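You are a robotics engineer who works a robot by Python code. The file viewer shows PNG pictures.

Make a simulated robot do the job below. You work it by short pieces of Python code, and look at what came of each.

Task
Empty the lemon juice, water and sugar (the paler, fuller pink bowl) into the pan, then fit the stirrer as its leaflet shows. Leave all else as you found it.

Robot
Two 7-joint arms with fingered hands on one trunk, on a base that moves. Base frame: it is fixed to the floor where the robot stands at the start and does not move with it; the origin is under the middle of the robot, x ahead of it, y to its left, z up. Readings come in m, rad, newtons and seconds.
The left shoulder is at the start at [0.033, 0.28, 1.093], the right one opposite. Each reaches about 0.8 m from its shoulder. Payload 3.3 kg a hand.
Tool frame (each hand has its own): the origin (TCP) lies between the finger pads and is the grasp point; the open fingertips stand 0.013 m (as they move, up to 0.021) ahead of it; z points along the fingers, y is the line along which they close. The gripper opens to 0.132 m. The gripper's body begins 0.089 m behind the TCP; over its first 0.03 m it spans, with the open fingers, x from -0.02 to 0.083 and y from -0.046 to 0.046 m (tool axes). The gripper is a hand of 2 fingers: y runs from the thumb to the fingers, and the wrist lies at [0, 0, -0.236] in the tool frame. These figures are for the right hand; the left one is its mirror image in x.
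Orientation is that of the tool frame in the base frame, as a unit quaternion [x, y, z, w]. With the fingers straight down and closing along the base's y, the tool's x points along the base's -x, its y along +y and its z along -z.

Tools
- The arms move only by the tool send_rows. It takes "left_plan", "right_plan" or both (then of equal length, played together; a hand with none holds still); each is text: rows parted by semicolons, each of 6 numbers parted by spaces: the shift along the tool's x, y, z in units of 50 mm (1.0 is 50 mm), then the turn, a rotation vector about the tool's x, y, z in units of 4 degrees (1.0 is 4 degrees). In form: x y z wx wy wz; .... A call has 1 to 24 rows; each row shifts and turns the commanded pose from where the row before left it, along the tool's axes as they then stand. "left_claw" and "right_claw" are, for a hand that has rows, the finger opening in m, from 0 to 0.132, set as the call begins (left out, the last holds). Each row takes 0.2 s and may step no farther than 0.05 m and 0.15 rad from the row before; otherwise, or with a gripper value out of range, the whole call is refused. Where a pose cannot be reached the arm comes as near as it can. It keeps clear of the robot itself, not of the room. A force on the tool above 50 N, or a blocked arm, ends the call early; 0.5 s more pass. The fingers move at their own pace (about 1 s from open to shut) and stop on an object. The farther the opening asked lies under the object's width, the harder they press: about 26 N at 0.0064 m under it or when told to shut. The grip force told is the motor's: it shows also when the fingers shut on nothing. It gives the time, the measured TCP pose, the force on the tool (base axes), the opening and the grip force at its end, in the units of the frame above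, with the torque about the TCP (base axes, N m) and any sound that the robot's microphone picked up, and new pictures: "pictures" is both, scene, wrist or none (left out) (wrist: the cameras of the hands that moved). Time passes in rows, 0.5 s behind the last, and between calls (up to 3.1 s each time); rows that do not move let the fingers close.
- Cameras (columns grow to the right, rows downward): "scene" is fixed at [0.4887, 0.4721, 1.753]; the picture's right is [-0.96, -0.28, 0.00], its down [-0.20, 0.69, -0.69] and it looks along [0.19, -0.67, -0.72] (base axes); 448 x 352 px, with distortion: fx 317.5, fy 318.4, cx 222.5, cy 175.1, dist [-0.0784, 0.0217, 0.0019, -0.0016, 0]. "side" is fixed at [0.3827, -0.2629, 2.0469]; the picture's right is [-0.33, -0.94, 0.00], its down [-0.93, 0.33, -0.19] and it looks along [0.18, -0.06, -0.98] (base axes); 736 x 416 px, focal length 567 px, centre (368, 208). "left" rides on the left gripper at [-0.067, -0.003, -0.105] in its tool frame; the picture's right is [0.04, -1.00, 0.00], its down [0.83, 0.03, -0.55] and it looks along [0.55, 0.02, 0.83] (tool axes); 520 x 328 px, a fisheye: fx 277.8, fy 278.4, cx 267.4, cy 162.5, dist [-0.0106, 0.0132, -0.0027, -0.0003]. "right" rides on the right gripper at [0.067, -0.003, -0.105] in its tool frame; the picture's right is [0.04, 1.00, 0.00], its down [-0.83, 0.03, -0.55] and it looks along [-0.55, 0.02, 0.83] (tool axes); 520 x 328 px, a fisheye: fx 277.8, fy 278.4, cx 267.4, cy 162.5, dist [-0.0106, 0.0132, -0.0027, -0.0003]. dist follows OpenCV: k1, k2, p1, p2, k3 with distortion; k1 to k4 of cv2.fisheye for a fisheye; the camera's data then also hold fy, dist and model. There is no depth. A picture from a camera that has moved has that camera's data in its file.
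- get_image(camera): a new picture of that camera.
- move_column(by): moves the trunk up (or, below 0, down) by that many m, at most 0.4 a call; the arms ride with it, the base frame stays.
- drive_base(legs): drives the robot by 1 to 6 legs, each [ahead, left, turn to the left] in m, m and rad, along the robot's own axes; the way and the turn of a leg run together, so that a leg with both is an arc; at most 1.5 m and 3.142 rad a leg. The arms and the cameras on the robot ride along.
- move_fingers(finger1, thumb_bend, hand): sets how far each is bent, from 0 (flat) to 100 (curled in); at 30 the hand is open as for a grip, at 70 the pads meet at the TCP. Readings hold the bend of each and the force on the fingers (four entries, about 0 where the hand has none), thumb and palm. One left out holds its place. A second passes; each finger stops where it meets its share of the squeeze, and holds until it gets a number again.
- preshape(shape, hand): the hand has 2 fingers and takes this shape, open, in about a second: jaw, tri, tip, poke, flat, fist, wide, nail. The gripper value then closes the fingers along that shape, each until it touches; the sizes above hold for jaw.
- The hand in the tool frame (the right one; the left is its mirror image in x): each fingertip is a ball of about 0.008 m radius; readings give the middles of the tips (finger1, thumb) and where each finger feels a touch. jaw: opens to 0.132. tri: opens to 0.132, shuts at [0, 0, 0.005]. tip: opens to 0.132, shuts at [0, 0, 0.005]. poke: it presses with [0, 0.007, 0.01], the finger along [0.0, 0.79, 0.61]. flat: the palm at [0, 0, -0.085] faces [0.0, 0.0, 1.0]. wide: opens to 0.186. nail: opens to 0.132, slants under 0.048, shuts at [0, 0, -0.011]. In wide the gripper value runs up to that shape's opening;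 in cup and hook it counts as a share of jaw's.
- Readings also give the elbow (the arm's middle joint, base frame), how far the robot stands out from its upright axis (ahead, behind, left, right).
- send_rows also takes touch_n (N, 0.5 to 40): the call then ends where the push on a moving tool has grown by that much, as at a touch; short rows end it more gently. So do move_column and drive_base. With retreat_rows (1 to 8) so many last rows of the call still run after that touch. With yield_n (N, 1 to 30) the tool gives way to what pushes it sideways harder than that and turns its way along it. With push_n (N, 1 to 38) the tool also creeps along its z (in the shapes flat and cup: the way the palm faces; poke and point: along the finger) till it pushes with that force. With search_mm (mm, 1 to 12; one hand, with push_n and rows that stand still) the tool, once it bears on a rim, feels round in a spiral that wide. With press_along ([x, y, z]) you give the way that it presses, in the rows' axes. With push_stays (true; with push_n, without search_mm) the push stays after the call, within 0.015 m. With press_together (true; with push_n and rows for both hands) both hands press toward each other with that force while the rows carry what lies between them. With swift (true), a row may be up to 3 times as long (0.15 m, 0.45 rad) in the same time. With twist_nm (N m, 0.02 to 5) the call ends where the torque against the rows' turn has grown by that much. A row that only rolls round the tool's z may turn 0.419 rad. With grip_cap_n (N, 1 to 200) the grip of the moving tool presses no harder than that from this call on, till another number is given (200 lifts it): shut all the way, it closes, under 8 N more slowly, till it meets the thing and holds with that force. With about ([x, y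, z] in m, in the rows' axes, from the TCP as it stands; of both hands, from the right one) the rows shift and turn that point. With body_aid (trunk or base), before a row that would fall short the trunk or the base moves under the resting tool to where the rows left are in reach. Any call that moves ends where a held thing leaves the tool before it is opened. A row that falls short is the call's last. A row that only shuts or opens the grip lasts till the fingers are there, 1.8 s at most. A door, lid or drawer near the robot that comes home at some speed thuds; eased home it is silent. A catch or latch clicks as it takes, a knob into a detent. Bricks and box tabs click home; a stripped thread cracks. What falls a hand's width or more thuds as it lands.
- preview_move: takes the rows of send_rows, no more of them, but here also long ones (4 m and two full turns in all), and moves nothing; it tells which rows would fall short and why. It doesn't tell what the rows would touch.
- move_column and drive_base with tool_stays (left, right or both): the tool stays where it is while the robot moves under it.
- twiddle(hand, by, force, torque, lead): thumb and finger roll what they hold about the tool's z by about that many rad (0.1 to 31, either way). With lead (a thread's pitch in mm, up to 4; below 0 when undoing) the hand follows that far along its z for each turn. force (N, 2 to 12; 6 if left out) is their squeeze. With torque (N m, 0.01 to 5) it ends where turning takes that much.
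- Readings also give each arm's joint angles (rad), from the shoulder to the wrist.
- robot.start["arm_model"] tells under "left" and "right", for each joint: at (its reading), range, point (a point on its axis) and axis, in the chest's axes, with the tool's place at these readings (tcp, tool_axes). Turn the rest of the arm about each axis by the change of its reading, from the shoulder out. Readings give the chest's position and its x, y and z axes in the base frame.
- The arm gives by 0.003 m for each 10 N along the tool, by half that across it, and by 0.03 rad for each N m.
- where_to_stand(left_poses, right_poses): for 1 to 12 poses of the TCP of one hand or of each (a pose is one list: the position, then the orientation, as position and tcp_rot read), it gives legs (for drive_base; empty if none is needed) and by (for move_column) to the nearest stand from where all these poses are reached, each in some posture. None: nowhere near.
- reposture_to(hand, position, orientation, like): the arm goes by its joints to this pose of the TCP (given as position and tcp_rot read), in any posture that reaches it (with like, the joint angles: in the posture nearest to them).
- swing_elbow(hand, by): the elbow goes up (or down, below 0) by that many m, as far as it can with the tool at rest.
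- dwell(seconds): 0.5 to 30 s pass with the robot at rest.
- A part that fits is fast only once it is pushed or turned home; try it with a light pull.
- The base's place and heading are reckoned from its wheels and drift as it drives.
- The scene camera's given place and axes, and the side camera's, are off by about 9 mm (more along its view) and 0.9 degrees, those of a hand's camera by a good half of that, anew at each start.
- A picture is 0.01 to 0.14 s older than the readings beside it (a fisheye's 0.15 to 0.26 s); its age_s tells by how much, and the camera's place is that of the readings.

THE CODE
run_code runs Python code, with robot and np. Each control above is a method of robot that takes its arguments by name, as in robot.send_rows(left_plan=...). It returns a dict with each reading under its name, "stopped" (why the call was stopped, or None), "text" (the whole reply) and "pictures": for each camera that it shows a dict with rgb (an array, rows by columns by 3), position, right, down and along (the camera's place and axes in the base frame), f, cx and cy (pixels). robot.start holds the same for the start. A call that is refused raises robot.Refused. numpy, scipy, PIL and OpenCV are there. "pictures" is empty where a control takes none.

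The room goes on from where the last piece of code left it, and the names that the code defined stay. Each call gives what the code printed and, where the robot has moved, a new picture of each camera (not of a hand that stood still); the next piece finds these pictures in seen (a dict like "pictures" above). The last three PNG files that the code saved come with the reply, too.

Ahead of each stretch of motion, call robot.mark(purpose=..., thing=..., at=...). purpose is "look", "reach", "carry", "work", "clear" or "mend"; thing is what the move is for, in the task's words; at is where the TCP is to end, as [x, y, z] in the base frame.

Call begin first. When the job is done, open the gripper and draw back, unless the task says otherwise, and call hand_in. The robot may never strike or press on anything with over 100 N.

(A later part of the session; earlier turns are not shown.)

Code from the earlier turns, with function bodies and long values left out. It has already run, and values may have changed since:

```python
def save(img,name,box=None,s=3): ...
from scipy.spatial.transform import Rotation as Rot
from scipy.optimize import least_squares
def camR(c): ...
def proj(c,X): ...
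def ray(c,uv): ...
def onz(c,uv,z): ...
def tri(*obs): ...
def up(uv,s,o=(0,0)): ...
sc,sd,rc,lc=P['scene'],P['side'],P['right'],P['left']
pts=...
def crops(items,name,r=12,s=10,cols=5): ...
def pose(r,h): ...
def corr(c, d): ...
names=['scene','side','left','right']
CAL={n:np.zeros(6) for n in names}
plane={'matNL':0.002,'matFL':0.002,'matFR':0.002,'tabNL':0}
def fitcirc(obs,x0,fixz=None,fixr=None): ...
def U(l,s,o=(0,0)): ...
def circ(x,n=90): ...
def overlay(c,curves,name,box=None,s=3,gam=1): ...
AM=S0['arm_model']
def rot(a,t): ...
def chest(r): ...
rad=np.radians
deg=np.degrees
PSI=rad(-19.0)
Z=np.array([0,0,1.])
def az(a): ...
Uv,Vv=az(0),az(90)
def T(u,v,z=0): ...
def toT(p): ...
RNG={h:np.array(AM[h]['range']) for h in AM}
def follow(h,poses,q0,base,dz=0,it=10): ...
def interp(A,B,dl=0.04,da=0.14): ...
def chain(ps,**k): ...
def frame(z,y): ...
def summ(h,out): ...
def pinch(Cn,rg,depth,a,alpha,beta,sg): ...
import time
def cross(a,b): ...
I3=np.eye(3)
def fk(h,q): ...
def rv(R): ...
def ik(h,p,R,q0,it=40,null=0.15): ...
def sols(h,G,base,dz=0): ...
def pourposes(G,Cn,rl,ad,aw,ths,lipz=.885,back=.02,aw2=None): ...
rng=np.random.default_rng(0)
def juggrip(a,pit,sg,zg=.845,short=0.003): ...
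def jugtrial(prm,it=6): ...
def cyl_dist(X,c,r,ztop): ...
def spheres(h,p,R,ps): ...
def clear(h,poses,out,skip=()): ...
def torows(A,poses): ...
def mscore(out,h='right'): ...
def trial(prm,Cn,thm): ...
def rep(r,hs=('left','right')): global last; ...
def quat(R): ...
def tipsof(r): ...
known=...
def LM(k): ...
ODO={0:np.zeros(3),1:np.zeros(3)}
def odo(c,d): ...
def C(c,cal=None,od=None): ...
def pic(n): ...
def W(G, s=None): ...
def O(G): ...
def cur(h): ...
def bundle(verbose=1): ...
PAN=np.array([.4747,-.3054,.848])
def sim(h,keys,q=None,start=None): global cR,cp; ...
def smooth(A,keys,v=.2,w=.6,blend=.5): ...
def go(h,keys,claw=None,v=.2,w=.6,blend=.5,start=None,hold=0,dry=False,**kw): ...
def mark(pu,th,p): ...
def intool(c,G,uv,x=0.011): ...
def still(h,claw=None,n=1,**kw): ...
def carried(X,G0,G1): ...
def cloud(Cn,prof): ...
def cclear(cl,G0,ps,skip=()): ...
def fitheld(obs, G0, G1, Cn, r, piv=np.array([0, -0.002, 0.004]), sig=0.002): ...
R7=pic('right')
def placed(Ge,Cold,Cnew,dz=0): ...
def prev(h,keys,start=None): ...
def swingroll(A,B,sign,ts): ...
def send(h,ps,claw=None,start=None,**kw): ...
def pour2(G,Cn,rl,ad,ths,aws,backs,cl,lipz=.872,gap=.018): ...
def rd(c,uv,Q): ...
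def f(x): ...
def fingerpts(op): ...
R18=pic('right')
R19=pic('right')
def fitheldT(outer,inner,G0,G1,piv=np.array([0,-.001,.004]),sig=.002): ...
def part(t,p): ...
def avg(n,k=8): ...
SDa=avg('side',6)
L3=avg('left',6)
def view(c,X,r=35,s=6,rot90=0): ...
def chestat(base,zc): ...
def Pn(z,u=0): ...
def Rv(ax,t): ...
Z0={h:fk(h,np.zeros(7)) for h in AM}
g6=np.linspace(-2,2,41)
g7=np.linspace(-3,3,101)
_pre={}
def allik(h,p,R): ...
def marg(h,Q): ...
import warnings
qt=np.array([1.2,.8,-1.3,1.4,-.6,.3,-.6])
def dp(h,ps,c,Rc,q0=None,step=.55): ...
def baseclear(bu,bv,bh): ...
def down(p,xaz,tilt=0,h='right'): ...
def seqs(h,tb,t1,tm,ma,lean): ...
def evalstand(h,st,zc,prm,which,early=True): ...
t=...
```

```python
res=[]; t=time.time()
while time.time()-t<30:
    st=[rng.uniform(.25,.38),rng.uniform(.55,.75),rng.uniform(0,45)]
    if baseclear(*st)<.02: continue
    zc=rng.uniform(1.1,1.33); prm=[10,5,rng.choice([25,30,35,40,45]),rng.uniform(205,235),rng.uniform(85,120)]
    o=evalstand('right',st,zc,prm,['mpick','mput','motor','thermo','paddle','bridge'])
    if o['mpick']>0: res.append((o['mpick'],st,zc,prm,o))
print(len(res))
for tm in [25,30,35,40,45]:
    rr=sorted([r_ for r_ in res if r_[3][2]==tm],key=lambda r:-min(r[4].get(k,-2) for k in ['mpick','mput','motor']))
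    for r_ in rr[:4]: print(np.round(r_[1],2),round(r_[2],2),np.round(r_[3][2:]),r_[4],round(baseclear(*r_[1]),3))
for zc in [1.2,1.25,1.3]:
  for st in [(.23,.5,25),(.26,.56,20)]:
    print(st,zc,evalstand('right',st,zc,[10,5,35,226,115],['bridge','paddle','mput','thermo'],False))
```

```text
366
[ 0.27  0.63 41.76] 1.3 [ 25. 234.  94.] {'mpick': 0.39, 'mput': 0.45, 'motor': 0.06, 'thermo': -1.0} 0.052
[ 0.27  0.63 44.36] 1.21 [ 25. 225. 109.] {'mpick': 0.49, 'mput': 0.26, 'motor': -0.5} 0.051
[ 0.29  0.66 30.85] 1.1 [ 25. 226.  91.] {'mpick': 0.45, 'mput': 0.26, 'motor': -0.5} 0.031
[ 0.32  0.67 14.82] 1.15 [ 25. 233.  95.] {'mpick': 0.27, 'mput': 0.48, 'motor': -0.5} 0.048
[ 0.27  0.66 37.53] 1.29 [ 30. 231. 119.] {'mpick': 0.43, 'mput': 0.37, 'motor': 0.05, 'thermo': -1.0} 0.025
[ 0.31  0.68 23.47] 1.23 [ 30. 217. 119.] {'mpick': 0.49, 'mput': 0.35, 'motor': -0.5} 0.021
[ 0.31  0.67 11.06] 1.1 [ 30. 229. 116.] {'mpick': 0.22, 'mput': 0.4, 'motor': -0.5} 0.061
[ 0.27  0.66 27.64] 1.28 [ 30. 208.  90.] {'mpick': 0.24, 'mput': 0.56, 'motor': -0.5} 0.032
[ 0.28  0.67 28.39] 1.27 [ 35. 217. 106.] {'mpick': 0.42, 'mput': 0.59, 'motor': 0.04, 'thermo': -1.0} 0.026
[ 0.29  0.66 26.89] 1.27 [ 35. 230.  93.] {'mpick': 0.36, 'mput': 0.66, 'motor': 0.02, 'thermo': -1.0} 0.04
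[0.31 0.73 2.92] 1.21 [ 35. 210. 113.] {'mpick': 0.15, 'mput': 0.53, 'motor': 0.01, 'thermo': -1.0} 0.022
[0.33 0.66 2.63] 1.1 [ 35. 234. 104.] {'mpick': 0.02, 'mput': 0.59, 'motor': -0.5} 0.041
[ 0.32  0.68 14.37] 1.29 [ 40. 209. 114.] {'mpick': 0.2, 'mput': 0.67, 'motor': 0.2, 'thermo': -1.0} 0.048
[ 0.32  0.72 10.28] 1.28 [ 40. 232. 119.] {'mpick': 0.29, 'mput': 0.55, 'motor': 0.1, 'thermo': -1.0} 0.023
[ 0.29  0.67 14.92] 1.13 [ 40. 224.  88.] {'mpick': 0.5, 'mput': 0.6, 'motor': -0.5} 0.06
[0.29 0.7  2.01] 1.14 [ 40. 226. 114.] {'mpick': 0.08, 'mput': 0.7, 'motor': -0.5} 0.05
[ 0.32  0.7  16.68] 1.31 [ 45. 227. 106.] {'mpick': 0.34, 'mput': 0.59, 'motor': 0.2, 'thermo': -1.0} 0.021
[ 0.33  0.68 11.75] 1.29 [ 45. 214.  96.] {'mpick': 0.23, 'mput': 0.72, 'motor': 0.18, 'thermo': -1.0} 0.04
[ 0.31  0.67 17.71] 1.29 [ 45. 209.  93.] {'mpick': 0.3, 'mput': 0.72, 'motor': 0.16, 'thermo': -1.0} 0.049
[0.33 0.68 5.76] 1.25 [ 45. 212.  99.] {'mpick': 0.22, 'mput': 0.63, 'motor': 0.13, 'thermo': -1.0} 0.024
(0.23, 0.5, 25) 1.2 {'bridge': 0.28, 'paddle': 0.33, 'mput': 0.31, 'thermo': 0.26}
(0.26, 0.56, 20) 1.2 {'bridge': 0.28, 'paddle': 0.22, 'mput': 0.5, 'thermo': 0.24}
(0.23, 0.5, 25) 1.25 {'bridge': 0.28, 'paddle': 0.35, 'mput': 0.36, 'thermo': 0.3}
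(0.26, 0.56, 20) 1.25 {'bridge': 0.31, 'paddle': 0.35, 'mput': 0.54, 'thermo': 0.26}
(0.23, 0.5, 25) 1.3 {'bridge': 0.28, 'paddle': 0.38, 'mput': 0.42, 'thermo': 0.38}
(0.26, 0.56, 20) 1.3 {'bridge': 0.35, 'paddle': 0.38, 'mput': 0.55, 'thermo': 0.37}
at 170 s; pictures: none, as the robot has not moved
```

```python
res=[]; t=time.time()
while time.time()-t<55:
    st=[rng.uniform(.2,.34),rng.uniform(.55,.7),rng.uniform(12,45)]
    if baseclear(*st)<.03: continue
    zc=rng.uniform(1.18,1.33); prm=[rng.choice([0,10]),rng.choice([0,8]),rng.choice([30,35,40]),rng.uniform(215,235),rng.uniform(95,125)]
    o=evalstand('right',st,zc,prm,['mpick','thermo','mput','paddle','bridge'])
    if len(o)==5: res.append((min(o.values()),st,zc,prm,o))
res.sort(key=lambda r:-r[0]); print(len(res))
for r_ in res[:16]: print(np.round(r_[1],3),round(r_[2],2),np.round(r_[3]),r_[4],round(baseclear(*r_[1]),3),evalstand('right',r_[1],r_[2],r_[3],['motor']))
```

```text
161
[ 0.332  0.635 13.201] 1.19 [ 10.   8.  40. 234. 114.] {'mpick': 0.36, 'thermo': 0.32, 'mput': 0.55, 'paddle': 0.28, 'bridge': 0.3} 0.043 {'motor': -1.0}
[ 0.292  0.628 23.762] 1.19 [ 10.   0.  40. 221. 103.] {'mpick': 0.48, 'thermo': 0.27, 'mput': 0.58, 'paddle': 0.28, 'bridge': 0.28} 0.07 {'motor': -1.0}
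[ 0.226  0.609 28.64 ] 1.18 [ 10.   0.  40. 235. 113.] {'mpick': 0.27, 'thermo': 0.3, 'mput': 0.54, 'paddle': 0.26, 'bridge': 0.28} 0.085 {'motor': -1.0}
[ 0.328  0.649 12.527] 1.19 [ 10.   8.  35. 224. 124.] {'mpick': 0.28, 'thermo': 0.35, 'mput': 0.41, 'paddle': 0.26, 'bridge': 0.34} 0.048 {'motor': -1.0}
[ 0.285  0.621 22.485] 1.2 [ 10.   8.  35. 231. 109.] {'mpick': 0.3, 'thermo': 0.26, 'mput': 0.52, 'paddle': 0.34, 'bridge': 0.33} 0.078 {'motor': -1.0}
[ 0.289  0.614 20.592] 1.18 [  0.   8.  35. 227. 101.] {'mpick': 0.26, 'thermo': 0.24, 'mput': 0.6, 'paddle': 0.33, 'bridge': 0.25} 0.075 {'motor': -1.0}
[ 0.241  0.601 27.379] 1.18 [  0.   8.  35. 221. 102.] {'mpick': 0.23, 'thermo': 0.23, 'mput': 0.62, 'paddle': 0.31, 'bridge': 0.32} 0.096 {'motor': -1.0}
[ 0.277  0.609 28.05 ] 1.21 [ 10.   0.  35. 226. 103.] {'mpick': 0.37, 'thermo': 0.24, 'mput': 0.56, 'paddle': 0.23, 'bridge': 0.26} 0.081 {'motor': -1.0}
[ 0.273  0.639 21.095] 1.19 [ 10.   8.  35. 224. 112.] {'mpick': 0.3, 'thermo': 0.29, 'mput': 0.56, 'paddle': 0.27, 'bridge': 0.22} 0.072 {'motor': -1.0}
[ 0.274  0.613 24.618] 1.19 [  0.   8.  30. 217.  97.] {'mpick': 0.23, 'thermo': 0.22, 'mput': 0.61, 'paddle': 0.31, 'bridge': 0.25} 0.087 {'motor': -1.0}
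[ 0.321  0.617 18.303] 1.19 [ 10.   0.  35. 230. 124.] {'mpick': 0.31, 'thermo': 0.26, 'mput': 0.4, 'paddle': 0.23, 'bridge': 0.22} 0.046 {'motor': -1.0}
[ 0.339  0.621 12.056] 1.18 [ 10.   8.  40. 217. 120.] {'mpick': 0.22, 'thermo': 0.3, 'mput': 0.4, 'paddle': 0.27, 'bridge': 0.24} 0.038 {'motor': -1.0}
[ 0.32   0.623 21.901] 1.19 [ 10.   0.  35. 232. 117.] {'mpick': 0.43, 'thermo': 0.24, 'mput': 0.43, 'paddle': 0.3, 'bridge': 0.22} 0.045 {'motor': -1.0}
[ 0.318  0.649 18.416] 1.2 [  0.   0.  40. 227. 116.] {'mpick': 0.51, 'thermo': 0.26, 'mput': 0.47, 'paddle': 0.24, 'bridge': 0.22} 0.049 {'motor': -1.0}
[ 0.298  0.589 23.605] 1.23 [ 10.   0.  40. 218. 112.] {'mpick': 0.24, 'thermo': 0.25, 'mput': 0.56, 'paddle': 0.21, 'bridge': 0.24} 0.064 {'motor': -1.0}
[ 0.297  0.624 20.309] 1.19 [ 10.   0.  30. 216. 101.] {'mpick': 0.21, 'thermo': 0.29, 'mput': 0.59, 'paddle': 0.26, 'bridge': 0.31} 0.068 {'motor': -1.0}
at 170 s; pictures: none, as the robot has not moved
```

```python
for q in [(135,313),(28,278),(97,505),(45,380)]: print(q,toT(onz(C(lc),up(q,2),0)).round(2))
for q in [(890,15),(980,5)]:
    cc=C(R7); d=toT(ray(cc,up(q,3))); o=toT(cc['position']); print('shelf',[(o+d*(v-o[1])/d[1]).round(2) for v in (1.2,1.6)])
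cc=C(R7); d=toT(ray(cc,up((1330,327),3))); o=toT(cc['position']); print('room corner',(o+d*(1.2-o[0])/d[0]).round(2))
bp=last['robot x, y, heading']; b0=np.array([*toT([bp[0],bp[1],0])[:2],deg(bp[2]-PSI)]); print(b0)
way=[b0,np.array([.055,.20,12]),np.array([.13,.40,17]),np.array([.29,.62,22])]
for a,b in zip(way[:-1],way[1:]): print([round(baseclear(*(a+(b-a)*t)),3) for t in np.linspace(0,1,8)])
save(L3,'a.png',(330,0,520,328),3); save(R18,'b.png',(280,0,520,328),3)
```

```text
(135, 313) [-0.75  1.07  0.  ]
(28, 278) [-0.75  1.59  0.  ]
(97, 505) [-2.11  1.65  0.  ]
(45, 380) [-1.25  1.66  0.  ]
shelf [array([0.53, 1.2 , 1.11]), array([0.55, 1.6 , 1.13])]
shelf [array([0.5 , 1.2 , 1.26]), array([0.5 , 1.6 , 1.33])]
room corner [1.2  1.71 2.48]
[ 0.117  -0.0737 11.838 ]
[np.float64(0.01), np.float64(0.011), np.float64(0.012), np.float64(0.012), np.float64(0.013), np.float64(0.013), np.float64(0.021), np.float64(0.043)]
[np.float64(0.043), np.float64(0.051), np.float64(0.067), np.float64(0.089), np.float64(0.114), np.float64(0.141), np.float64(0.164), np.float64(0.168)]
[np.float64(0.168), np.float64(0.169), np.float64(0.177), np.float64(0.168), np.float64(0.144), np.float64(0.12), np.float64(0.097), np.float64(0.073)]
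at 170 s; pictures: a.png, b.png
```

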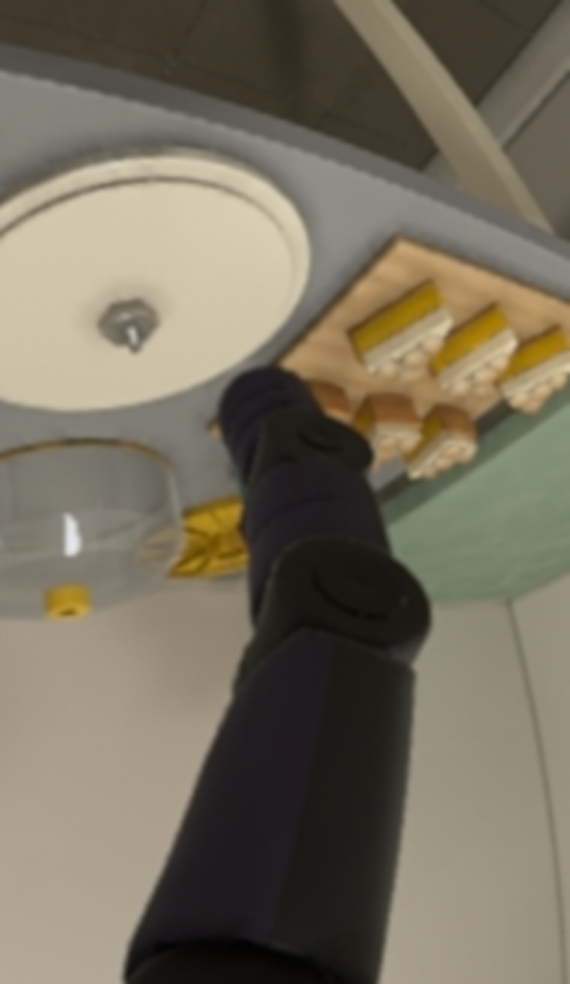

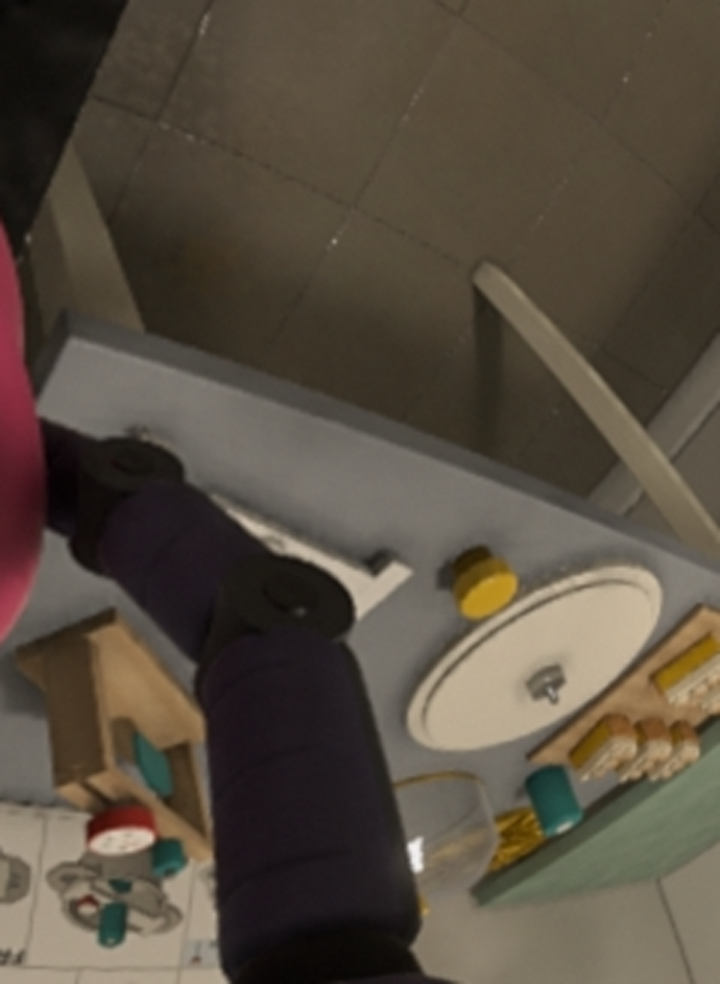

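```python
SB=np.array([.29,.62,22.])
bnew=list(T(*SB[:2])[:2])+[PSI+rad(SB[2])]; bcur=list(W((np.array([bp[0],bp[1],0]),I3))[0][:2])+[bp[2]]
def rel(G):
    M=rot(Z,bcur[2]-bnew[2]); return (M@(G[0]-np.array([bnew[0],bnew[1],0]))+np.array([bcur[0],bcur[1],0]),M@G[1])
TRV=rel(down(T(.66,.215,.975),260,12))
A=cur('right'); A1=(A[0]-.06*A[1][:,2],A[1]); print(toT(TRV[0]))
kk=[A1,(T(.66,-.5,.96),interp(A1,TRV,10,10)[0][1] if 0 else Rot.from_rotvec(rv(TRV[1]@A1[1].T)*.35).as_matrix()@A1[1]),TRV]
S_=seqs('right',10,6,35,226,108)
prev('right',kk)
for nm,ks in [('bridge',S_['bridge']),('b+paddle',S_['bridge'][3:]+[down(T(.837,.267,.97),234,6)]+S_['paddle']),('thermo',S_['thermo'])]:
    print(nm); prev('right',kk+[rel(g) for g in ks])
mk=[down(Pn(.99),182,6),down(T(.83,.35,1.02),205,8),down(T(.83,.76,.93),226,33),down(T(.881,.807,.812),226,35),down(T(.86,.78,.92),226,35),down(T(.85,.36,1.03),170,8),down(Pn(.98),108,35),down(Pn(.90),108,35)]
prev('right',kk+[rel(g) for g in mk])
c,Rc=chestat(bnew,1.203); print(dp('right',[mk[0]]+chain(mk,dl=.06,da=.2),c,Rc)[0])
ps2,out=sim('right',kk); print(summ('right',out),clear('right',ps2,out,[]),cclear(fingerpts(.05),(np.zeros(3),I3),ps2[2:],[]))
```

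```text
[ 0.4106 -0.5393  0.975 ]
right hand would fall short: row 3 (row 3: joint 3, 5 at its end (1 is at the shoulder); short by 0.139 m and 0.192 rad; another posture of the arm reaches the last pose; with body_aid the robot looks for a place from which the rows are in reach)
bridge
right hand would fall short: row 3, 4, 5, 6, 7, 8 (row 3: joint 3, 5 at its end (1 is at the shoulder); short by 0.139 m and 0.192 rad; another posture of the arm reaches the last pose; with body_aid the robot looks for a place from which the rows are in reach)
b+paddle
right hand would fall short: row 3, 4, 5, 6, 9, 10 (row 3: joint 3, 5 at its end (1 is at the shoulder); short by 0.139 m and 0.192 rad; another posture of the arm reaches the last pose; with body_aid the robot looks for a place from which the rows are in reach)
thermo
right hand would fall short: row 3, 4, 5, 6, 7 (row 3: joint 3, 5 at its end (1 is at the shoulder); short by 0.139 m and 0.192 rad; another posture of the arm reaches the last pose; with body_aid the robot looks for a place from which the rows are in reach)
right hand would fall short: row 3, 4, 5, 10, 11 (row 3: joint 3, 5 at its end (1 is at the shoulder); short by 0.139 m and 0.192 rad; another posture of the arm reaches the last pose; with body_aid the robot looks for a place from which the rows are in reach)
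-0.5
{'err': np.float64(0.0827), 'marg': array([0.38, 0.44, 0.11, 0.39, 0.02, 1.55, 2.1 ]), 'minz': array([1.15, 1.13, 1.07])} {} {'ju': (0.049, 0)}
at 174 s; pictures: scene, side
```

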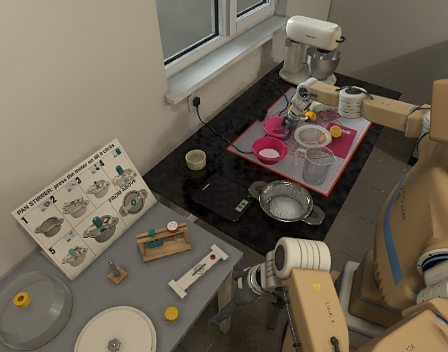

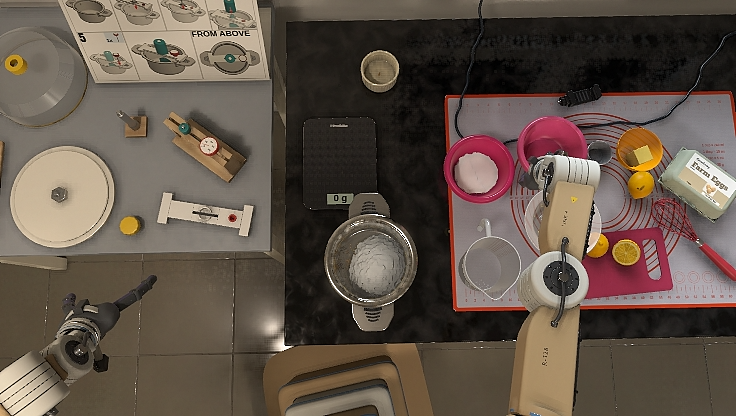

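```python
def full(tb,t1,tm,viat=8,viau=.85,viaz=1.02):
    S_=seqs('right',tb,t1,tm,226,108)
    a=[down(T(.66,.215,.93),260,tb)]+S_['bridge']+[down(Pn(.92),182,tb),down(T(.837,.267,.96),234,t1)]+S_['paddle']+[down(Pn(.96),182,t1)]
    m=[down(Pn(.96),182,t1),down(T(viau,.35,viaz),205,viat),down(T(.83,.76,.92),226,tm),down(T(.881,.807,.812),226,tm),down(T(.86,.78,.92),226,tm),down(T(viau,.36,viaz),170,viat),down(Pn(.98),108,tm),down(Pn(.90),108,tm)]
    return a,m
for st,zc in [((.29,.62,22),1.203),((.24,.60,28),1.203),((.26,.62,24),1.24)]:
    c,Rc=chestat(list(T(*st[:2])[:2])+[PSI+rad(st[2])],zc); a,m=full(10,6,35)
    for ks in (a,m):
        ps=[ks[0]]; idx=[0]
        for A_,B_ in zip(ks[:-1],ks[1:]): ps+=interp(A_,B_,.04,.15); idx.append(len(ps)-1)
        v,Q=dp('right',ps,c,Rc,step=.45); print(st,zc,round(v,2))
        if Q is not None: print(np.round(Q[idx],1))
```

```text
(0.29, 0.62, 22) 1.203 0.32
[[ 0.7  2.  -1.   2.1 -1.1  0.3 -0.7]
 [ 0.4  1.9 -0.9  2.1 -0.8  0.1 -0.7]
 [ 0.6  1.7 -1.2  2.  -0.7 -0.1 -0.8]
 [ 0.4  2.  -0.8  2.2 -0.8  0.2 -0.6]
 [ 0.8  2.  -2.   0.9 -0.4  0.9 -0.2]
 [ 1.1  2.  -2.2  0.9 -0.4  0.9 -0.2]
 [ 0.8  2.1 -2.   1.  -0.4  0.9 -0.2]
 [-0.6  2.2  0.2  1.6 -0.9  0.5 -0.1]
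 [-0.8  2.2  0.2  1.5 -0.7  0.4 -0.1]
 [-0.5  2.2  0.2  1.5 -1.   0.6 -0.2]
 [ 0.5  2.1 -1.8  0.9 -0.5  1.1 -0.2]
 [ 0.9  1.9 -2.2  0.9 -0.3  0.9 -0.1]
 [ 0.5  2.1 -1.9  1.  -0.3  1.  -0.1]]
(0.29, 0.62, 22) 1.203 -0.5
[[ 0.6  2.1 -1.8  1.  -0.4  1.  -0.1]
 [ 2.5  0.1  2.5  1.7  0.5  0.6  1.3]
 [ 0.8 -0.4 -0.3  1.4  1.3 -1.5 -2.8]
 [ 0.8 -0.4 -0.   0.8  0.3 -1.  -2. ]
 [ 0.8 -0.4 -0.2  1.3  0.8 -1.4 -2.4]
 [ 2.3  0.9 -2.2  1.6 -1.4  0.3  1.1]
 [-0.2  0.6  1.6  1.8  0.5 -1.9 -1.9]
 [-0.1  0.6  1.5  1.6  1.4 -1.6 -2.8]]
(0.24, 0.6, 28) 1.203 0.3
[[ 0.5  2.1 -1.   2.1 -0.8  0.3 -0.7]
 [ 0.2  1.9 -0.9  2.1 -0.6  0.1 -0.6]
 [ 0.3  1.7 -1.   1.9 -0.7  0.  -0.7]
 [ 0.6  2.  -0.9  2.1 -0.9  0.2 -0.6]
 [ 1.   2.1 -2.   0.9 -0.6  0.9 -0.3]
 [ 1.2  2.  -2.3  0.8 -0.6  0.8 -0.3]
 [ 1.   2.1 -2.   0.9 -0.6  0.9 -0.3]
 [-0.6  2.3 -0.   1.5 -0.7  0.6 -0.1]
 [-0.8  2.2  0.1  1.4 -0.7  0.5 -0.1]
 [-0.5  2.2  0.1  1.4 -1.   0.6 -0.2]
 [ 0.6  2.1 -1.8  0.9 -0.5  1.1 -0.2]
 [ 1.   2.  -2.2  0.9 -0.3  0.9 -0.1]
 [ 0.6  2.1 -1.9  1.  -0.4  1.  -0.1]]
(0.24, 0.6, 28) 1.203 -0.5
[[ 0.7  2.1 -1.9  0.9 -0.4  1.  -0.1]
 [ 2.5  0.3  2.5  1.6  0.4  0.7  1.3]
 [ 0.7 -0.2 -0.2  1.4  0.5 -1.5 -2.1]
 [ 1.  -0.3  0.1  0.5  0.1 -0.8 -1.9]
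 [ 0.9 -0.3 -0.   1.1  0.5 -1.4 -2.2]
 [ 2.4  0.9 -2.4  1.4 -1.4  0.4  1.1]
 [-0.3  0.6  1.7  1.8  0.5 -1.9 -1.9]
 [-0.1  0.6  1.5  1.6  1.4 -1.6 -2.7]]
(0.26, 0.62, 24) 1.24 -0.5
[[ 2.2  0.5  2.   2.   0.9  0.2 -0.3]
 [ 1.9  0.5  2.2  1.9  0.9  0.  -0.2]
 [ 1.5  0.4  2.3  1.7  1.1 -0.2  0. ]
 [ 2.1  0.5  2.1  2.   0.9  0.1 -0.2]
 [-0.2  1.   2.2  0.8 -0.5 -1.8 -2.6]
 [-0.3  1.   2.2  0.6 -0.5 -1.6 -2.6]
 [-0.2  1.   2.2  0.8 -0.5 -1.8 -2.6]
 [ 2.1  1.2 -2.2  1.3 -1.3  0.3 -0.4]
 [ 0.5  0.4  0.6  1.4  0.2 -2.  -2.9]
 [ 2.4  0.5  2.5  1.5  0.3  0.7  0.5]
 [-0.2  1.1  2.1  0.9 -0.4 -2.  -2.6]
 [-0.2  1.   1.9  0.7  0.1 -1.7 -3. ]
 [-0.2  1.   1.9  0.9  0.1 -1.9 -3. ]]
(0.26, 0.62, 24) 1.24 -1
at 174 s; pictures: none, as the robot has not moved
```

```python
c,Rc=chestat(bnew,1.203); res=[]; t=time.time()
while time.time()-t<30:
    tm=rng.choice([30,35]); lean=rng.uniform(95,150)
    v1=[rng.uniform(.7,.9),rng.uniform(.45,.6),rng.uniform(.93,1.02),rng.uniform(170,260),rng.uniform(0,35)]
    v2=[rng.uniform(.7,.9),rng.uniform(.05,.25),rng.uniform(.97,1.02),rng.uniform(120,230),rng.uniform(0,35)]
    ks=[down(T(.86,.78,.92),226,tm),down(T(*v1[:3]),*v1[3:]),down(T(*v2[:3]),*v2[3:]),down(Pn(.98),lean,tm),down(Pn(.90),lean,tm)]
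    v,Q=dp('right',[ks[0]]+chain(ks,dl=.05,da=.15),c,Rc,step=.45); res.append((v,tm,lean,v1,v2,Q))
res.sort(key=lambda r:-r[0]); print(len(res))
for r_ in res[:8]: print(round(r_[0],2),r_[1],round(r_[2]),np.round(r_[3],2),np.round(r_[4],2),np.round(r_[5][0],1),np.round(r_[5][-1],1))
```

```text
342
0.0 30 140 [  0.84   0.59   0.95 243.67  32.82] [  0.72   0.05   0.98 211.19  29.64] [ 1.7  0.1 -1.8  1.1 -0.9 -0.1  0.6] [ 1.5  2.5 -1.8  1.5 -0.8  0.   0.1]
-0.5 30 106 [  0.76   0.59   0.95 259.35  29.37] [  0.87   0.22   1.01 183.46  10.88] [ 1.7  0.1 -1.8  1.1 -0.9 -0.1  0.6] [-0.2  0.7  1.4  1.5  1.4 -1.8 -2.6]
-0.5 30 99 [  0.71   0.45   0.94 215.1    0.01] [  0.72   0.08   0.99 167.82  21.05] [ 1.7  0.1 -1.8  1.1 -0.9 -0.1  0.6] [-0.3  0.7  1.3  1.5  1.4 -1.8 -2.4]
-0.5 35 125 [  0.89   0.6    1.   189.    21.03] [  0.9    0.16   1.01 195.77  13.73] [ 1.6  0.2 -1.8  1.2 -0.9 -0.3  0.6] [ 0.   0.6  1.7  1.6  1.1 -1.7 -3. ]
-0.5 35 150 [  0.77   0.54   0.97 186.27  23.16] [  0.78   0.08   0.99 174.54  10.46] [ 1.6  0.2 -1.8  1.2 -0.9 -0.3  0.6] [ 0.2  0.8  2.1  1.5  0.3 -1.8 -3. ]
-0.5 35 105 [  0.77   0.59   0.95 201.27  24.58] [  0.87   0.15   0.99 219.42   6.49] [ 1.6  0.2 -1.8  1.2 -0.9 -0.3  0.6] [-0.1  0.6  1.4  1.6  1.4 -1.6 -2.6]
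-0.5 35 100 [  0.82   0.52   0.94 228.05   6.37] [  0.9    0.21   0.99 196.99   0.12] [ 1.6  0.2 -1.8  1.2 -0.9 -0.3  0.6] [-0.2  0.6  1.3  1.6  1.4 -1.6 -2.5]
-0.5 35 104 [  0.86   0.57   1.01 181.26  31.4 ] [  0.8    0.17   1.01 173.77  13.85] [ 1.6  0.2 -1.8  1.2 -0.9 -0.3  0.6] [-0.1  0.6  1.4  1.6  1.4 -1.6 -2.6]
at 174 s; pictures: none, as the robot has not moved
```

```python
A=cur('right'); A1=(A[0]-.06*A[1][:,2],A[1]); A2=(T(.68,-.50,.95),rot(Z,rad(15))@rot(A[1][:,0],rad(8))@A[1])
print(toT(A2[1][:,2]),toT(A[1][:,2]))
TRVw=down(T(.66,.215,.93),260,12); TRV=rel(TRVw)
cc_,Rc_=W(chest(last)); Q=allik('right',(TRV[0]-cc_)@Rc_,Rc_.T@TRV[1]); qT=Q[np.abs(Q-np.array([.6,2,-1,2.1,-1.,.3,-.7])).max(1).argmin()]; print(qT)
ok=prev('right',[A1,A2]); ps2,out=sim('right',[A1,A2]); q_=out[-1][0]
print(np.round([toT(cc_+Rc_@fk('right',q_+(qT-q_)*t)[0]) for t in np.linspace(0,1,7)],3))
if ok:
    mark('clear','empty sugar bowl',A2[0])
    r=send('right',[A,A,A]+smooth(A,[(A1[0],A1[1],.1,.5),A2],v=.17,blend=.35),claw=.045)
```

```text
[ 0.4077 -0.0751 -0.91  ] [ 0.2857 -0.0801 -0.955 ]
[ 0.5113  2.1145 -0.9426  2.1254 -0.839   0.3507 -0.72  ]
every row is in reach
[[ 0.68  -0.5    0.95 ]
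 [ 0.635 -0.516  0.916]
 [ 0.589 -0.532  0.897]
 [ 0.542 -0.544  0.892]
 [ 0.497 -0.551  0.899]
 [ 0.454 -0.55   0.912]
 [ 0.412 -0.541  0.93 ]]
t 181.2 stopped: None base [0.0866, -0.1078, -0.125] chest [0.0938, -0.1079, 1.2065]
  right [0.4772, -0.6898, 0.9519] [-0.329, 0.92, -0.16, 0.138] F [0.1, 1.2, 0.5] T [0.02, -0.05, 0.0] w 0.0465 gf 0.2 q [1.611, 1.215, -1.466, 1.571, -1.368, -0.279, -0.501]
  rows 11 err mm [-2.8  2.4  1.9] deg [ 0.01  0.09 -0.04]
at 181 s; pictures: scene, right, side
```

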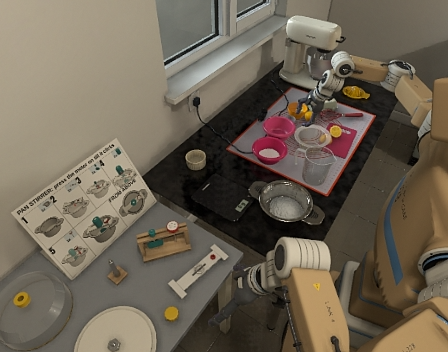

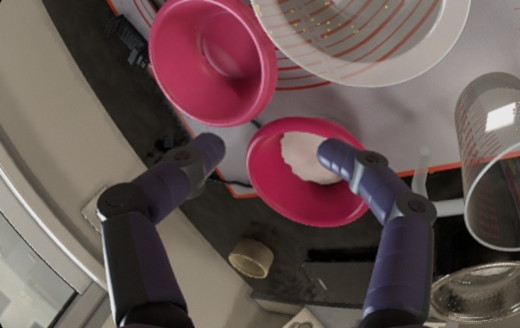

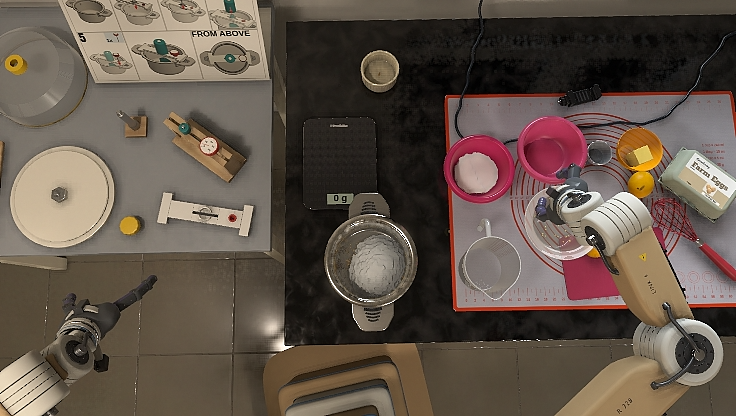

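```python
q_=np.array(last['right_joint angles']); cc_,Rc_=W(chest(last))
print(np.round([toT(cc_+Rc_@fk('right',q_+(qT-q_)*t)[0]) for t in np.linspace(0,1,7)],3))
mark('reach','stirrer bridge',TRV[0]); g=O(TRV)
r=rep(robot.reposture_to(hand='right',position=g[0].tolist(),orientation=quat(g[1]),like=qT.tolist()))
a,m=full(10,6,35)
prev('right',[rel(g) for g in a[1:]])
S_=seqs('right',10,6,35,226,108)
prev('right',[rel(g) for g in S_['thermo']])
for lean in [140,120]:
    mm=[down(T(.837,.267,.97),234,6),down(T(.86,.55,.97),235,25),down(T(.83,.76,.9),226,32),down(T(.881,.807,.812),226,32),down(T(.86,.78,.92),226,32),down(T(.85,.56,.96),235,28),down(T(.84,.3,.97),220,20),down(T(.74,.05,.98),195,25),down(Pn(.98),lean,32),down(Pn(.90),lean,32)]
    prev('right',[rel(g) for g in mm])
```

```text
[[ 0.676 -0.497  0.955]
 [ 0.629 -0.508  0.915]
 [ 0.58  -0.521  0.894]
 [ 0.534 -0.534  0.89 ]
 [ 0.491 -0.544  0.897]
 [ 0.451 -0.547  0.913]
 [ 0.414 -0.541  0.934]]
t 183.7 stopped: None base [0.0866, -0.1078, -0.125] chest [0.0917, -0.1073, 1.2044]
  left [0.5737, 0.1664, 1.0103] [0.964, -0.059, 0.259, 0.016] F [-0.3, -0.6, -1.4] T [-0.01, 0.03, -0.01] w 0.1319 gf 0.1 q [1.876, 0.983, -1.59, 2.129, -1.452, -0.232, 1.134]
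  right [0.213, -0.6419, 0.9312] [-0.425, 0.899, 0.045, 0.095] F [-0.6, -0.4, -0.4] T [0.0, 0.02, 0.01] w 0.0465 gf 0.0 q [0.543, 2.122, -0.953, 2.152, -0.853, 0.346, -0.703]
every row is in reach
every row is in reach
right hand would fall short: row 3, 4, 5, 6, 8, 9, 10 (row 3: joint 1, 2 at its end (1 is at the shoulder); short by 0.15 m and 0.14 rad; another posture of the arm reaches the last pose; with body_aid the robot looks for a place from which the rows are in reach)
right hand would fall short: row 3, 4, 5, 6, 8, 9, 10 (row 3: joint 1, 2 at its end (1 is at the shoulder); short by 0.15 m and 0.14 rad; another posture of the arm reaches the last pose; with body_aid the robot looks for a place from which the rows are in reach)
at 184 s; pictures: scene, right, side
```

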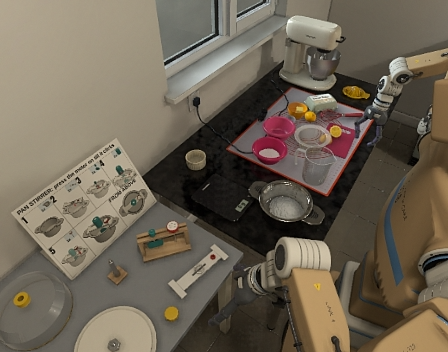

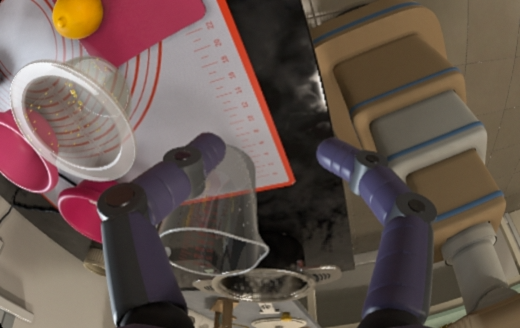

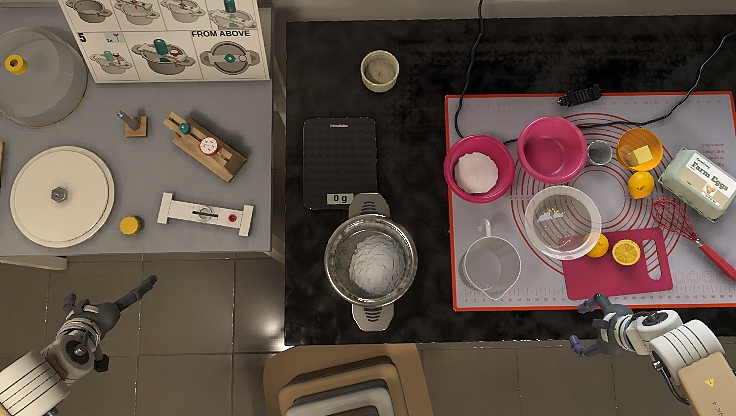

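```python
way=[b0,np.array([.04,.17,b0[2]]),np.array([.10,.36,22]),np.array([.29,.62,22])]
legs=[]
for a_,b_ in zip(way[:-1],way[1:]):
    print([round(baseclear(*(a_+(b_-a_)*t)),3) for t in np.linspace(0,1,6)])
    d=(b_-a_)[:2]@rot(Z,rad((a_[2]+b_[2])/2))[:2,:2]; legs.append([round(float(d[0]),4),round(float(d[1]),4),round(float(rad(b_[2]-a_[2])),4)])
print(legs)
mark('reach','stirrer bridge',TRVw[0])
r=rep(robot.drive_base(legs=legs)); r3=r
STAND=2; ODO[2]=ODO[1].copy()
bp=last['robot x, y, heading']; print(toT([bp[0],bp[1],0]),deg(bp[2]-PSI),toT(cur('right')[0]))
R24=pic('right'); L4=pic('left'); SD24=pic('side'); SC24=pic('scene')
overlay(R24,[LM(k)[None] for k in ['redhole','dial','padtop','brA','brB','brC','brD','yknob','pin','domeknob','greyNR']],'a.png',None,3)
overlay(L4,[LM(k)[None] for k in ['motortop','yknob','pin','domeknob']],'b.png',None,2)
```

```text
[np.float64(0.01), np.float64(0.016), np.float64(0.021), np.float64(0.026), np.float64(0.031), np.float64(0.047)]
[np.float64(0.047), np.float64(0.05), np.float64(0.071), np.float64(0.105), np.float64(0.144), np.float64(0.178)]
[np.float64(0.178), np.float64(0.175), np.float64(0.187), np.float64(0.149), np.float64(0.112), np.float64(0.073)]
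[[-0.0253, 0.2543, 0.0], [0.1127, 0.1643, 0.1774], [0.2736, 0.1699, 0.0]]
t 189.8 stopped: None base [0.4708, 0.5027, 0.052] chest [0.4802, 0.505, 1.2047]
  left [0.9044, 0.8598, 1.009] [0.966, 0.026, 0.259, -0.007] F [0.0, 0.5, 0.1] T [-0.02, 0.04, 0.02] w 0.1319 gf 0.0 q [1.876, 0.983, -1.59, 2.128, -1.452, -0.232, 1.134]
  right [0.6942, 0.0007, 0.9286] [-0.507, 0.856, 0.054, 0.089] F [0.4, 0.5, 0.6] T [0.03, 0.0, -0.04] w 0.0465 gf 0.1 q [0.539, 2.117, -0.949, 2.147, -0.857, 0.347, -0.714]
[0.2815 0.6286 0.    ] 21.97938053468028 [0.6571 0.2249 0.9286]
at 190 s; pictures: scene, right, left, side, a.png, b.png
```

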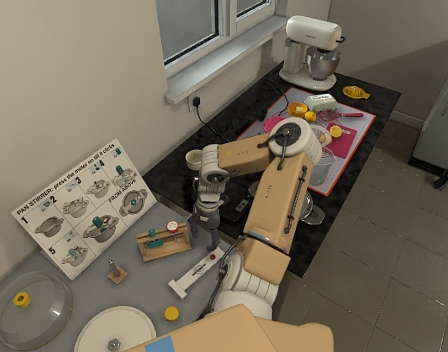

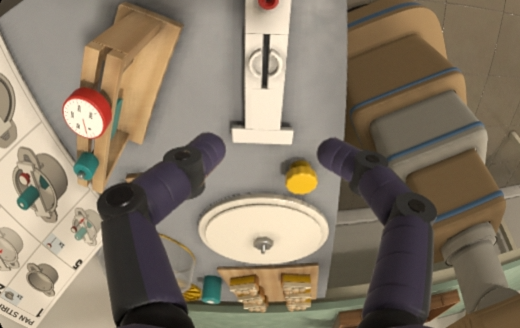

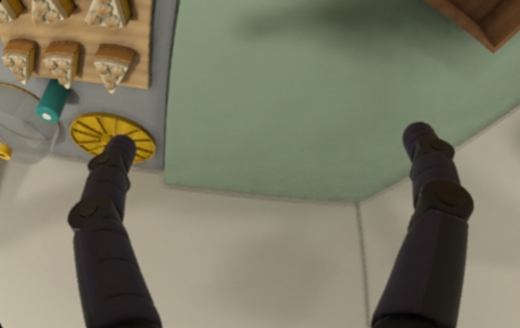

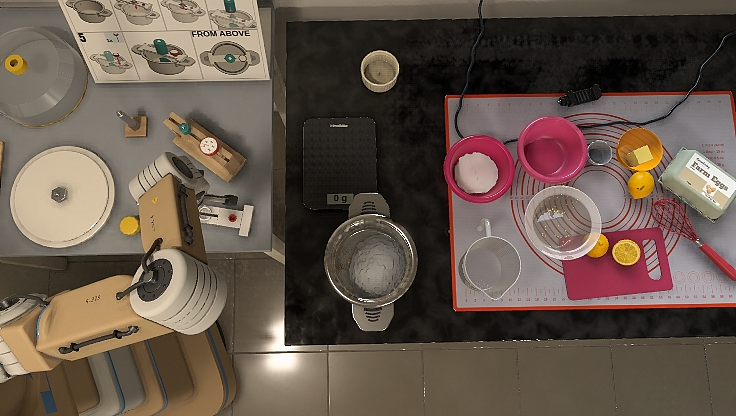

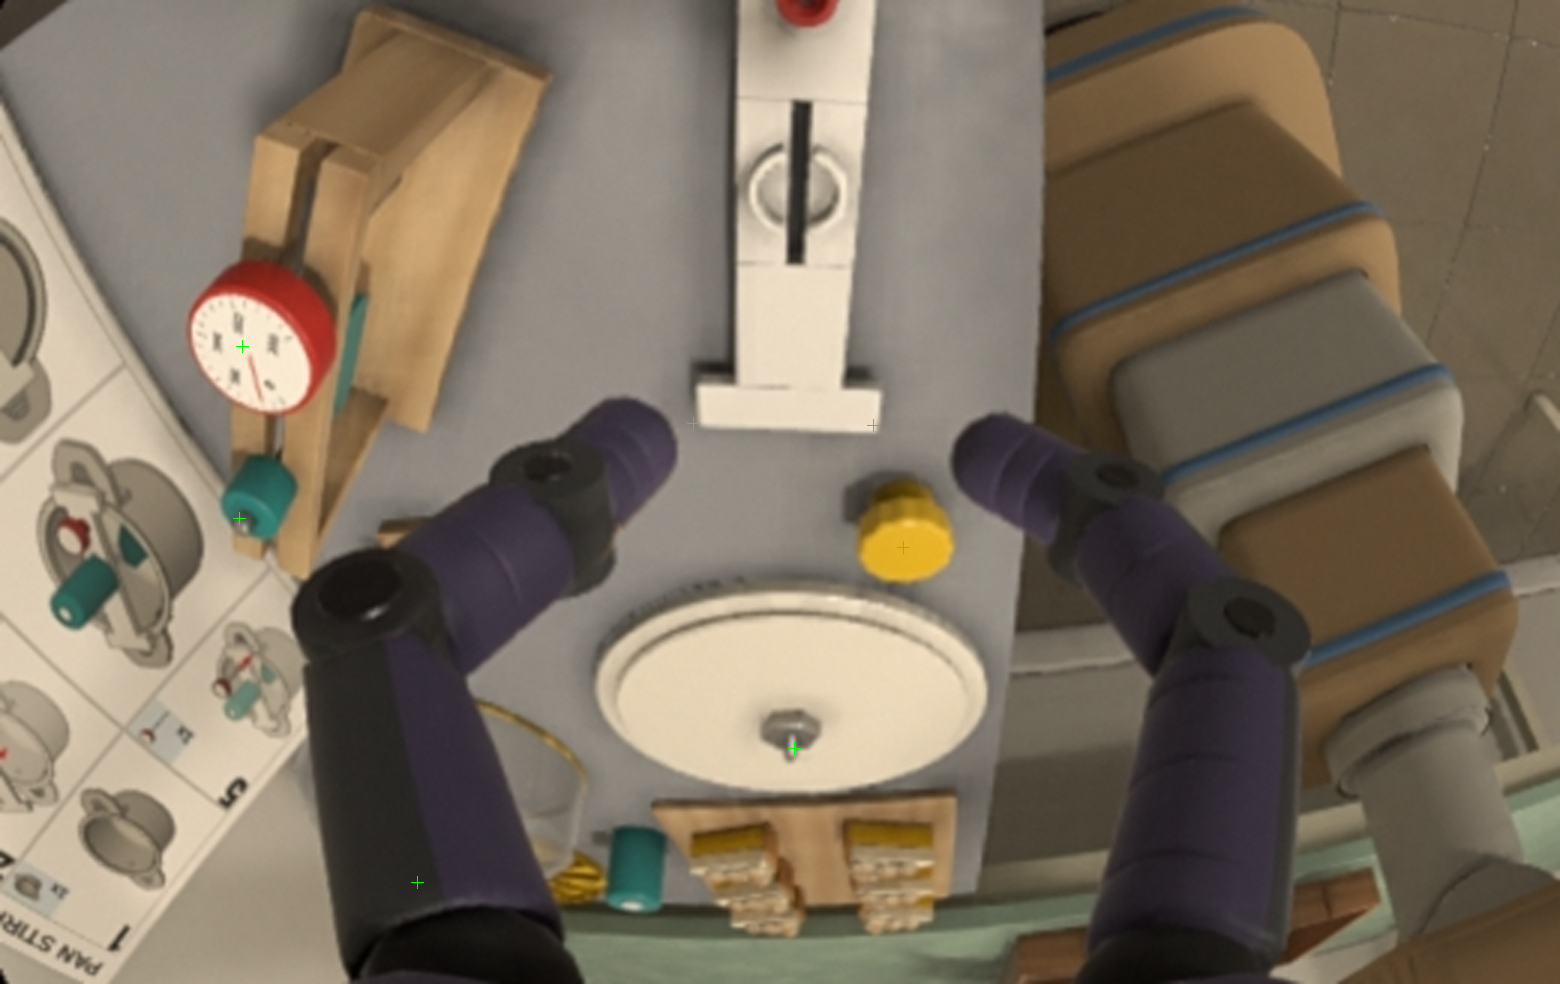

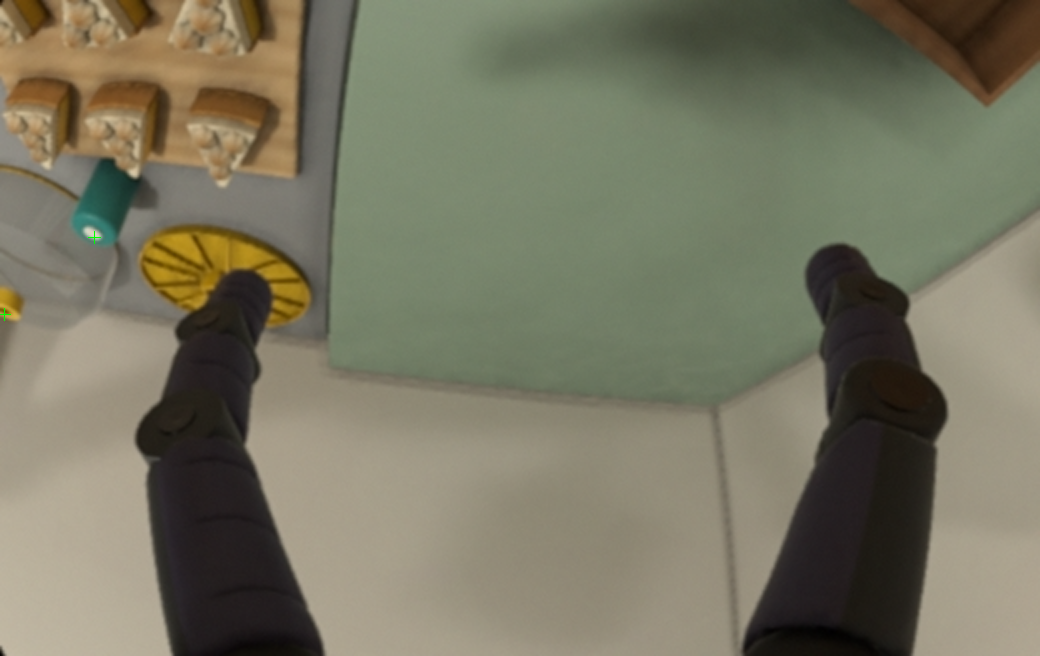

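```python
def l3(q): return np.array([269-((q[0]+.5)/7-.5),199-((q[1]+.5)/7-.5)])
s9=lambda q:up(q,9,(150,100))
for k,q in {'dial':(249,352),'brC':(879,433),'brD':(698,426),'yknob':(906,548),'pin':(793,752),'motortop':(630,906)}.items(): pts[k].append((R24,up(q,3)))
for k,q in {'brD':(222,771),'brC':(132,990),'brA':(1130,905),'brB':(1160,1150),'redhole':(967,988),'dial':(808,220)}.items(): pts[k].append((L3,l3(q)))
pts['brDi']=[(R24,up((697,384),3)),(L3,l3((313,785))),(SDa,s9((203,838)))]
pts['brCi']=[(R24,up((881,390),3)),(L3,l3((242,1013))),(SDa,s9((148,1112)))]
pts['brAi']=[(L3,l3((1040,900))),(SDa,s9((848,944)))]
pts['brBi']=[(L3,l3((1055,1143))),(SDa,s9((802,1212)))]
pts['slotL']=[(R24,up((796,264),3)),(L3,l3((531,940))),(SDa,s9((382,1011)))]
pts['slotR']=[(R24,up((802,101),3)),(L3,l3((807,978))),(SDa,s9((612,1045)))]
pts['rackNR']=[(R24,up((372,162),3)),(SDa,s9((668,597)))]
pts['rackFR']=[(R24,up((256,138),3)),(SDa,s9((742,492)))]
pts['rackNL']=[(R24,up((309,577),3)),(SDa,s9((117,203))),(L3,l3((362,178)))]
pts['baseNR']=[(R24,up((552,76),3)),(SDa,s9((708,737))),(L3,l3((828,745)))]
pts['baseNL']=[(R24,up((428,432),3)),(SDa,s9((197,372))),(L3,l3((300,495)))]
pts['motortop']+=[(L4,up((93,233),2)),(R18,up((1400,826),3)),(R19,up((1187,220),3))]
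pts['yknob']+=[(R18,up((1328,592),3)),(R19,up((1019,82),3))]
pts['pin']+=[(R18,up((1392,697),3)),(R19,up((1112,128),3))]
pts['domeknob']+=[(R19,up((1152,365),3)),(L4,up((6,312),2))]
pts['padtop']=[(R24,up((243,526),3)),(SDa,s9((298,245))),(L3,l3((565,130)))]
def bundle(verbose=1):
    keys=list(pts); X0=[LM(k) for k in keys]; ns=len(ODO)-1
    bycam={}
    for i,k in enumerate(keys):
        for c,uv in pts[k]: bycam.setdefault(id(c),[c,[],[]]); bycam[id(c)][1].append(i); bycam[id(c)][2].append(uv)
    hc=[v[0] for v in bycam.values() if v[0]['name'] in('left','right')]; n1=25+3*ns; n0=n1+6*len(hc); hi={id(c):i for i,c in enumerate(hc)}
    def f(x):
        cal={n:x[6*i:6*i+6] for i,n in enumerate(names)}; h=x[24]; od={0:np.zeros(3)}; r=[]
        for s in range(ns): od[s+1]=x[25+3*s:28+3*s]; r+=list(od[s+1]/.03)
        X=x[n0:].reshape(-1,3); E=x[n1:n0].reshape(-1,6); r+=list((E/np.array([.001]*3+[.0025]*3)).ravel())
        for n in names:
            s=1 if n in('scene','side') else .6
            r+=list(cal[n]/(s*np.array([.006,.006,.012,.01,.01,.01])))
        for c,ii,uvs in bycam.values():
            cc=C(c,cal,od)
            if id(c) in hi: cc=corr(cc,E[hi[id(c)]])
            r+=list(((proj(cc,X[ii])-np.array(uvs))/0.5).ravel())
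        for k,Xi in zip(keys,X):
            if k in plane: r.append((Xi[2]-h-plane[k])/.001)
        for Xk,c,uv,s in known: r+=list((proj(C(c,cal,od),Xk)[0]-uv)/s)
        return np.array(r)
    x0=np.concatenate([CAL[n] for n in names]+[[0.76]]+[ODO[s+1] for s in range(ns)]+[np.zeros(6*len(hc))]+X0)
    s=least_squares(f,x0,loss='soft_l1',x_scale=0.01,max_nfev=14)
    for i,n in enumerate(names): CAL[n]=s.x[6*i:6*i+6]
    for k in range(ns): ODO[k+1]=s.x[25+3*k:28+3*k]
    for k,X in zip(keys,s.x[n0:].reshape(-1,3)): PT[k]=X
    for c in hc: PE[id(c)]=s.x[n1+6*hi[id(c)]:n1+6*hi[id(c)]+6]
    print(CAL,ODO,'h',s.x[24],s.cost)
    if verbose:
        for k in keys:
            X,e=tri(*[(C(c),uv) for c,uv in pts[k]]); print(k,toT(PT[k]),np.abs(e).max())
    return s.x[24]
PT={};PE={}
t=time.time(); H=bundle(); print(time.time()-t,PE[id(R24)])
```

```text
{'scene': array([ 0.0037, -0.0002, -0.0096, -0.0016, -0.0084,  0.0024]), 'side': array([-0.0008,  0.0037, -0.016 , -0.008 ,  0.0041,  0.0057]), 'left': array([ 0.0018,  0.0041,  0.0006, -0.006 , -0.0045,  0.0053]), 'right': array([-0.0024,  0.0036, -0.0082,  0.0129,  0.0009, -0.0002])} {0: array([0., 0., 0.]), 1: array([-0.    , -0.0002, -0.0003]), 2: array([ 0.0015, -0.0083,  0.0037])} h 0.7599770543649843 58.566600653934984
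matNL [ 0.4389 -0.3205  0.7624] 1.0
matFL [ 0.9512 -0.3214  0.7624] 0.9
matFR [ 0.9502 -1.0155  0.7618] 0.9
tabNL [0.3689 0.0603 0.7594] 0.8
greyNR [0.5835 0.0972 0.7566] 0.5
redhole [0.6556 0.1805 0.7789] 0.9
dial [0.7964 0.2111 0.8855] 1.1
padtop [0.8377 0.2673 0.8878] 0.3
yknob [0.6407 0.4114 0.7887] 0.8
halflemon [ 0.5599 -0.7051  0.7977] 0.6
spout [ 0.4576 -0.3825  0.8996] 0.7
brA [0.6832 0.1333 0.7762] 0.7
brB [0.6126 0.1456 0.7761] 0.5
brC [0.6484 0.3544 0.7749] 1.5
brD [0.7201 0.3425 0.7752] 1.3
boardNR [ 0.4795 -0.8151  0.767 ] 0.7
whiskEnd [ 0.4987 -0.9624  0.7695] 0.5
ferrule [ 0.5834 -0.8768  0.7861] 0.4
motortop [0.8839 0.809  0.8276] 1.2
pin [0.7125 0.5754 0.7998] 0.7
domeknob [0.999  0.6574 0.8688] 1.1
matNR [ 0.4387 -1.0154  0.762 ] 1.3
brDi [0.7164 0.3213 0.7755] 0.5
brCi [0.646  0.3323 0.7755] 0.5
brAi [0.6862 0.1552 0.7752] 0.2
brBi [0.6183 0.1666 0.7724] 0.2
slotL [0.6714 0.2735 0.7756] 0.6
slotR [0.6619 0.2147 0.7758] 0.8
rackNR [0.7566 0.1817 0.8607] 0.7
rackFR [0.781  0.1653 0.8665] 0.9
rackNL [0.8564 0.3189 0.8639] 0.5
baseNR [0.7402 0.1943 0.7708] 2.0
baseNL [0.8411 0.3302 0.7735] 0.4
25.953824758529663 [ 0.0002 -0.      0.0001  0.0006  0.0009 -0.0005]
at 190 s; pictures: none, as the robot has not moved
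```

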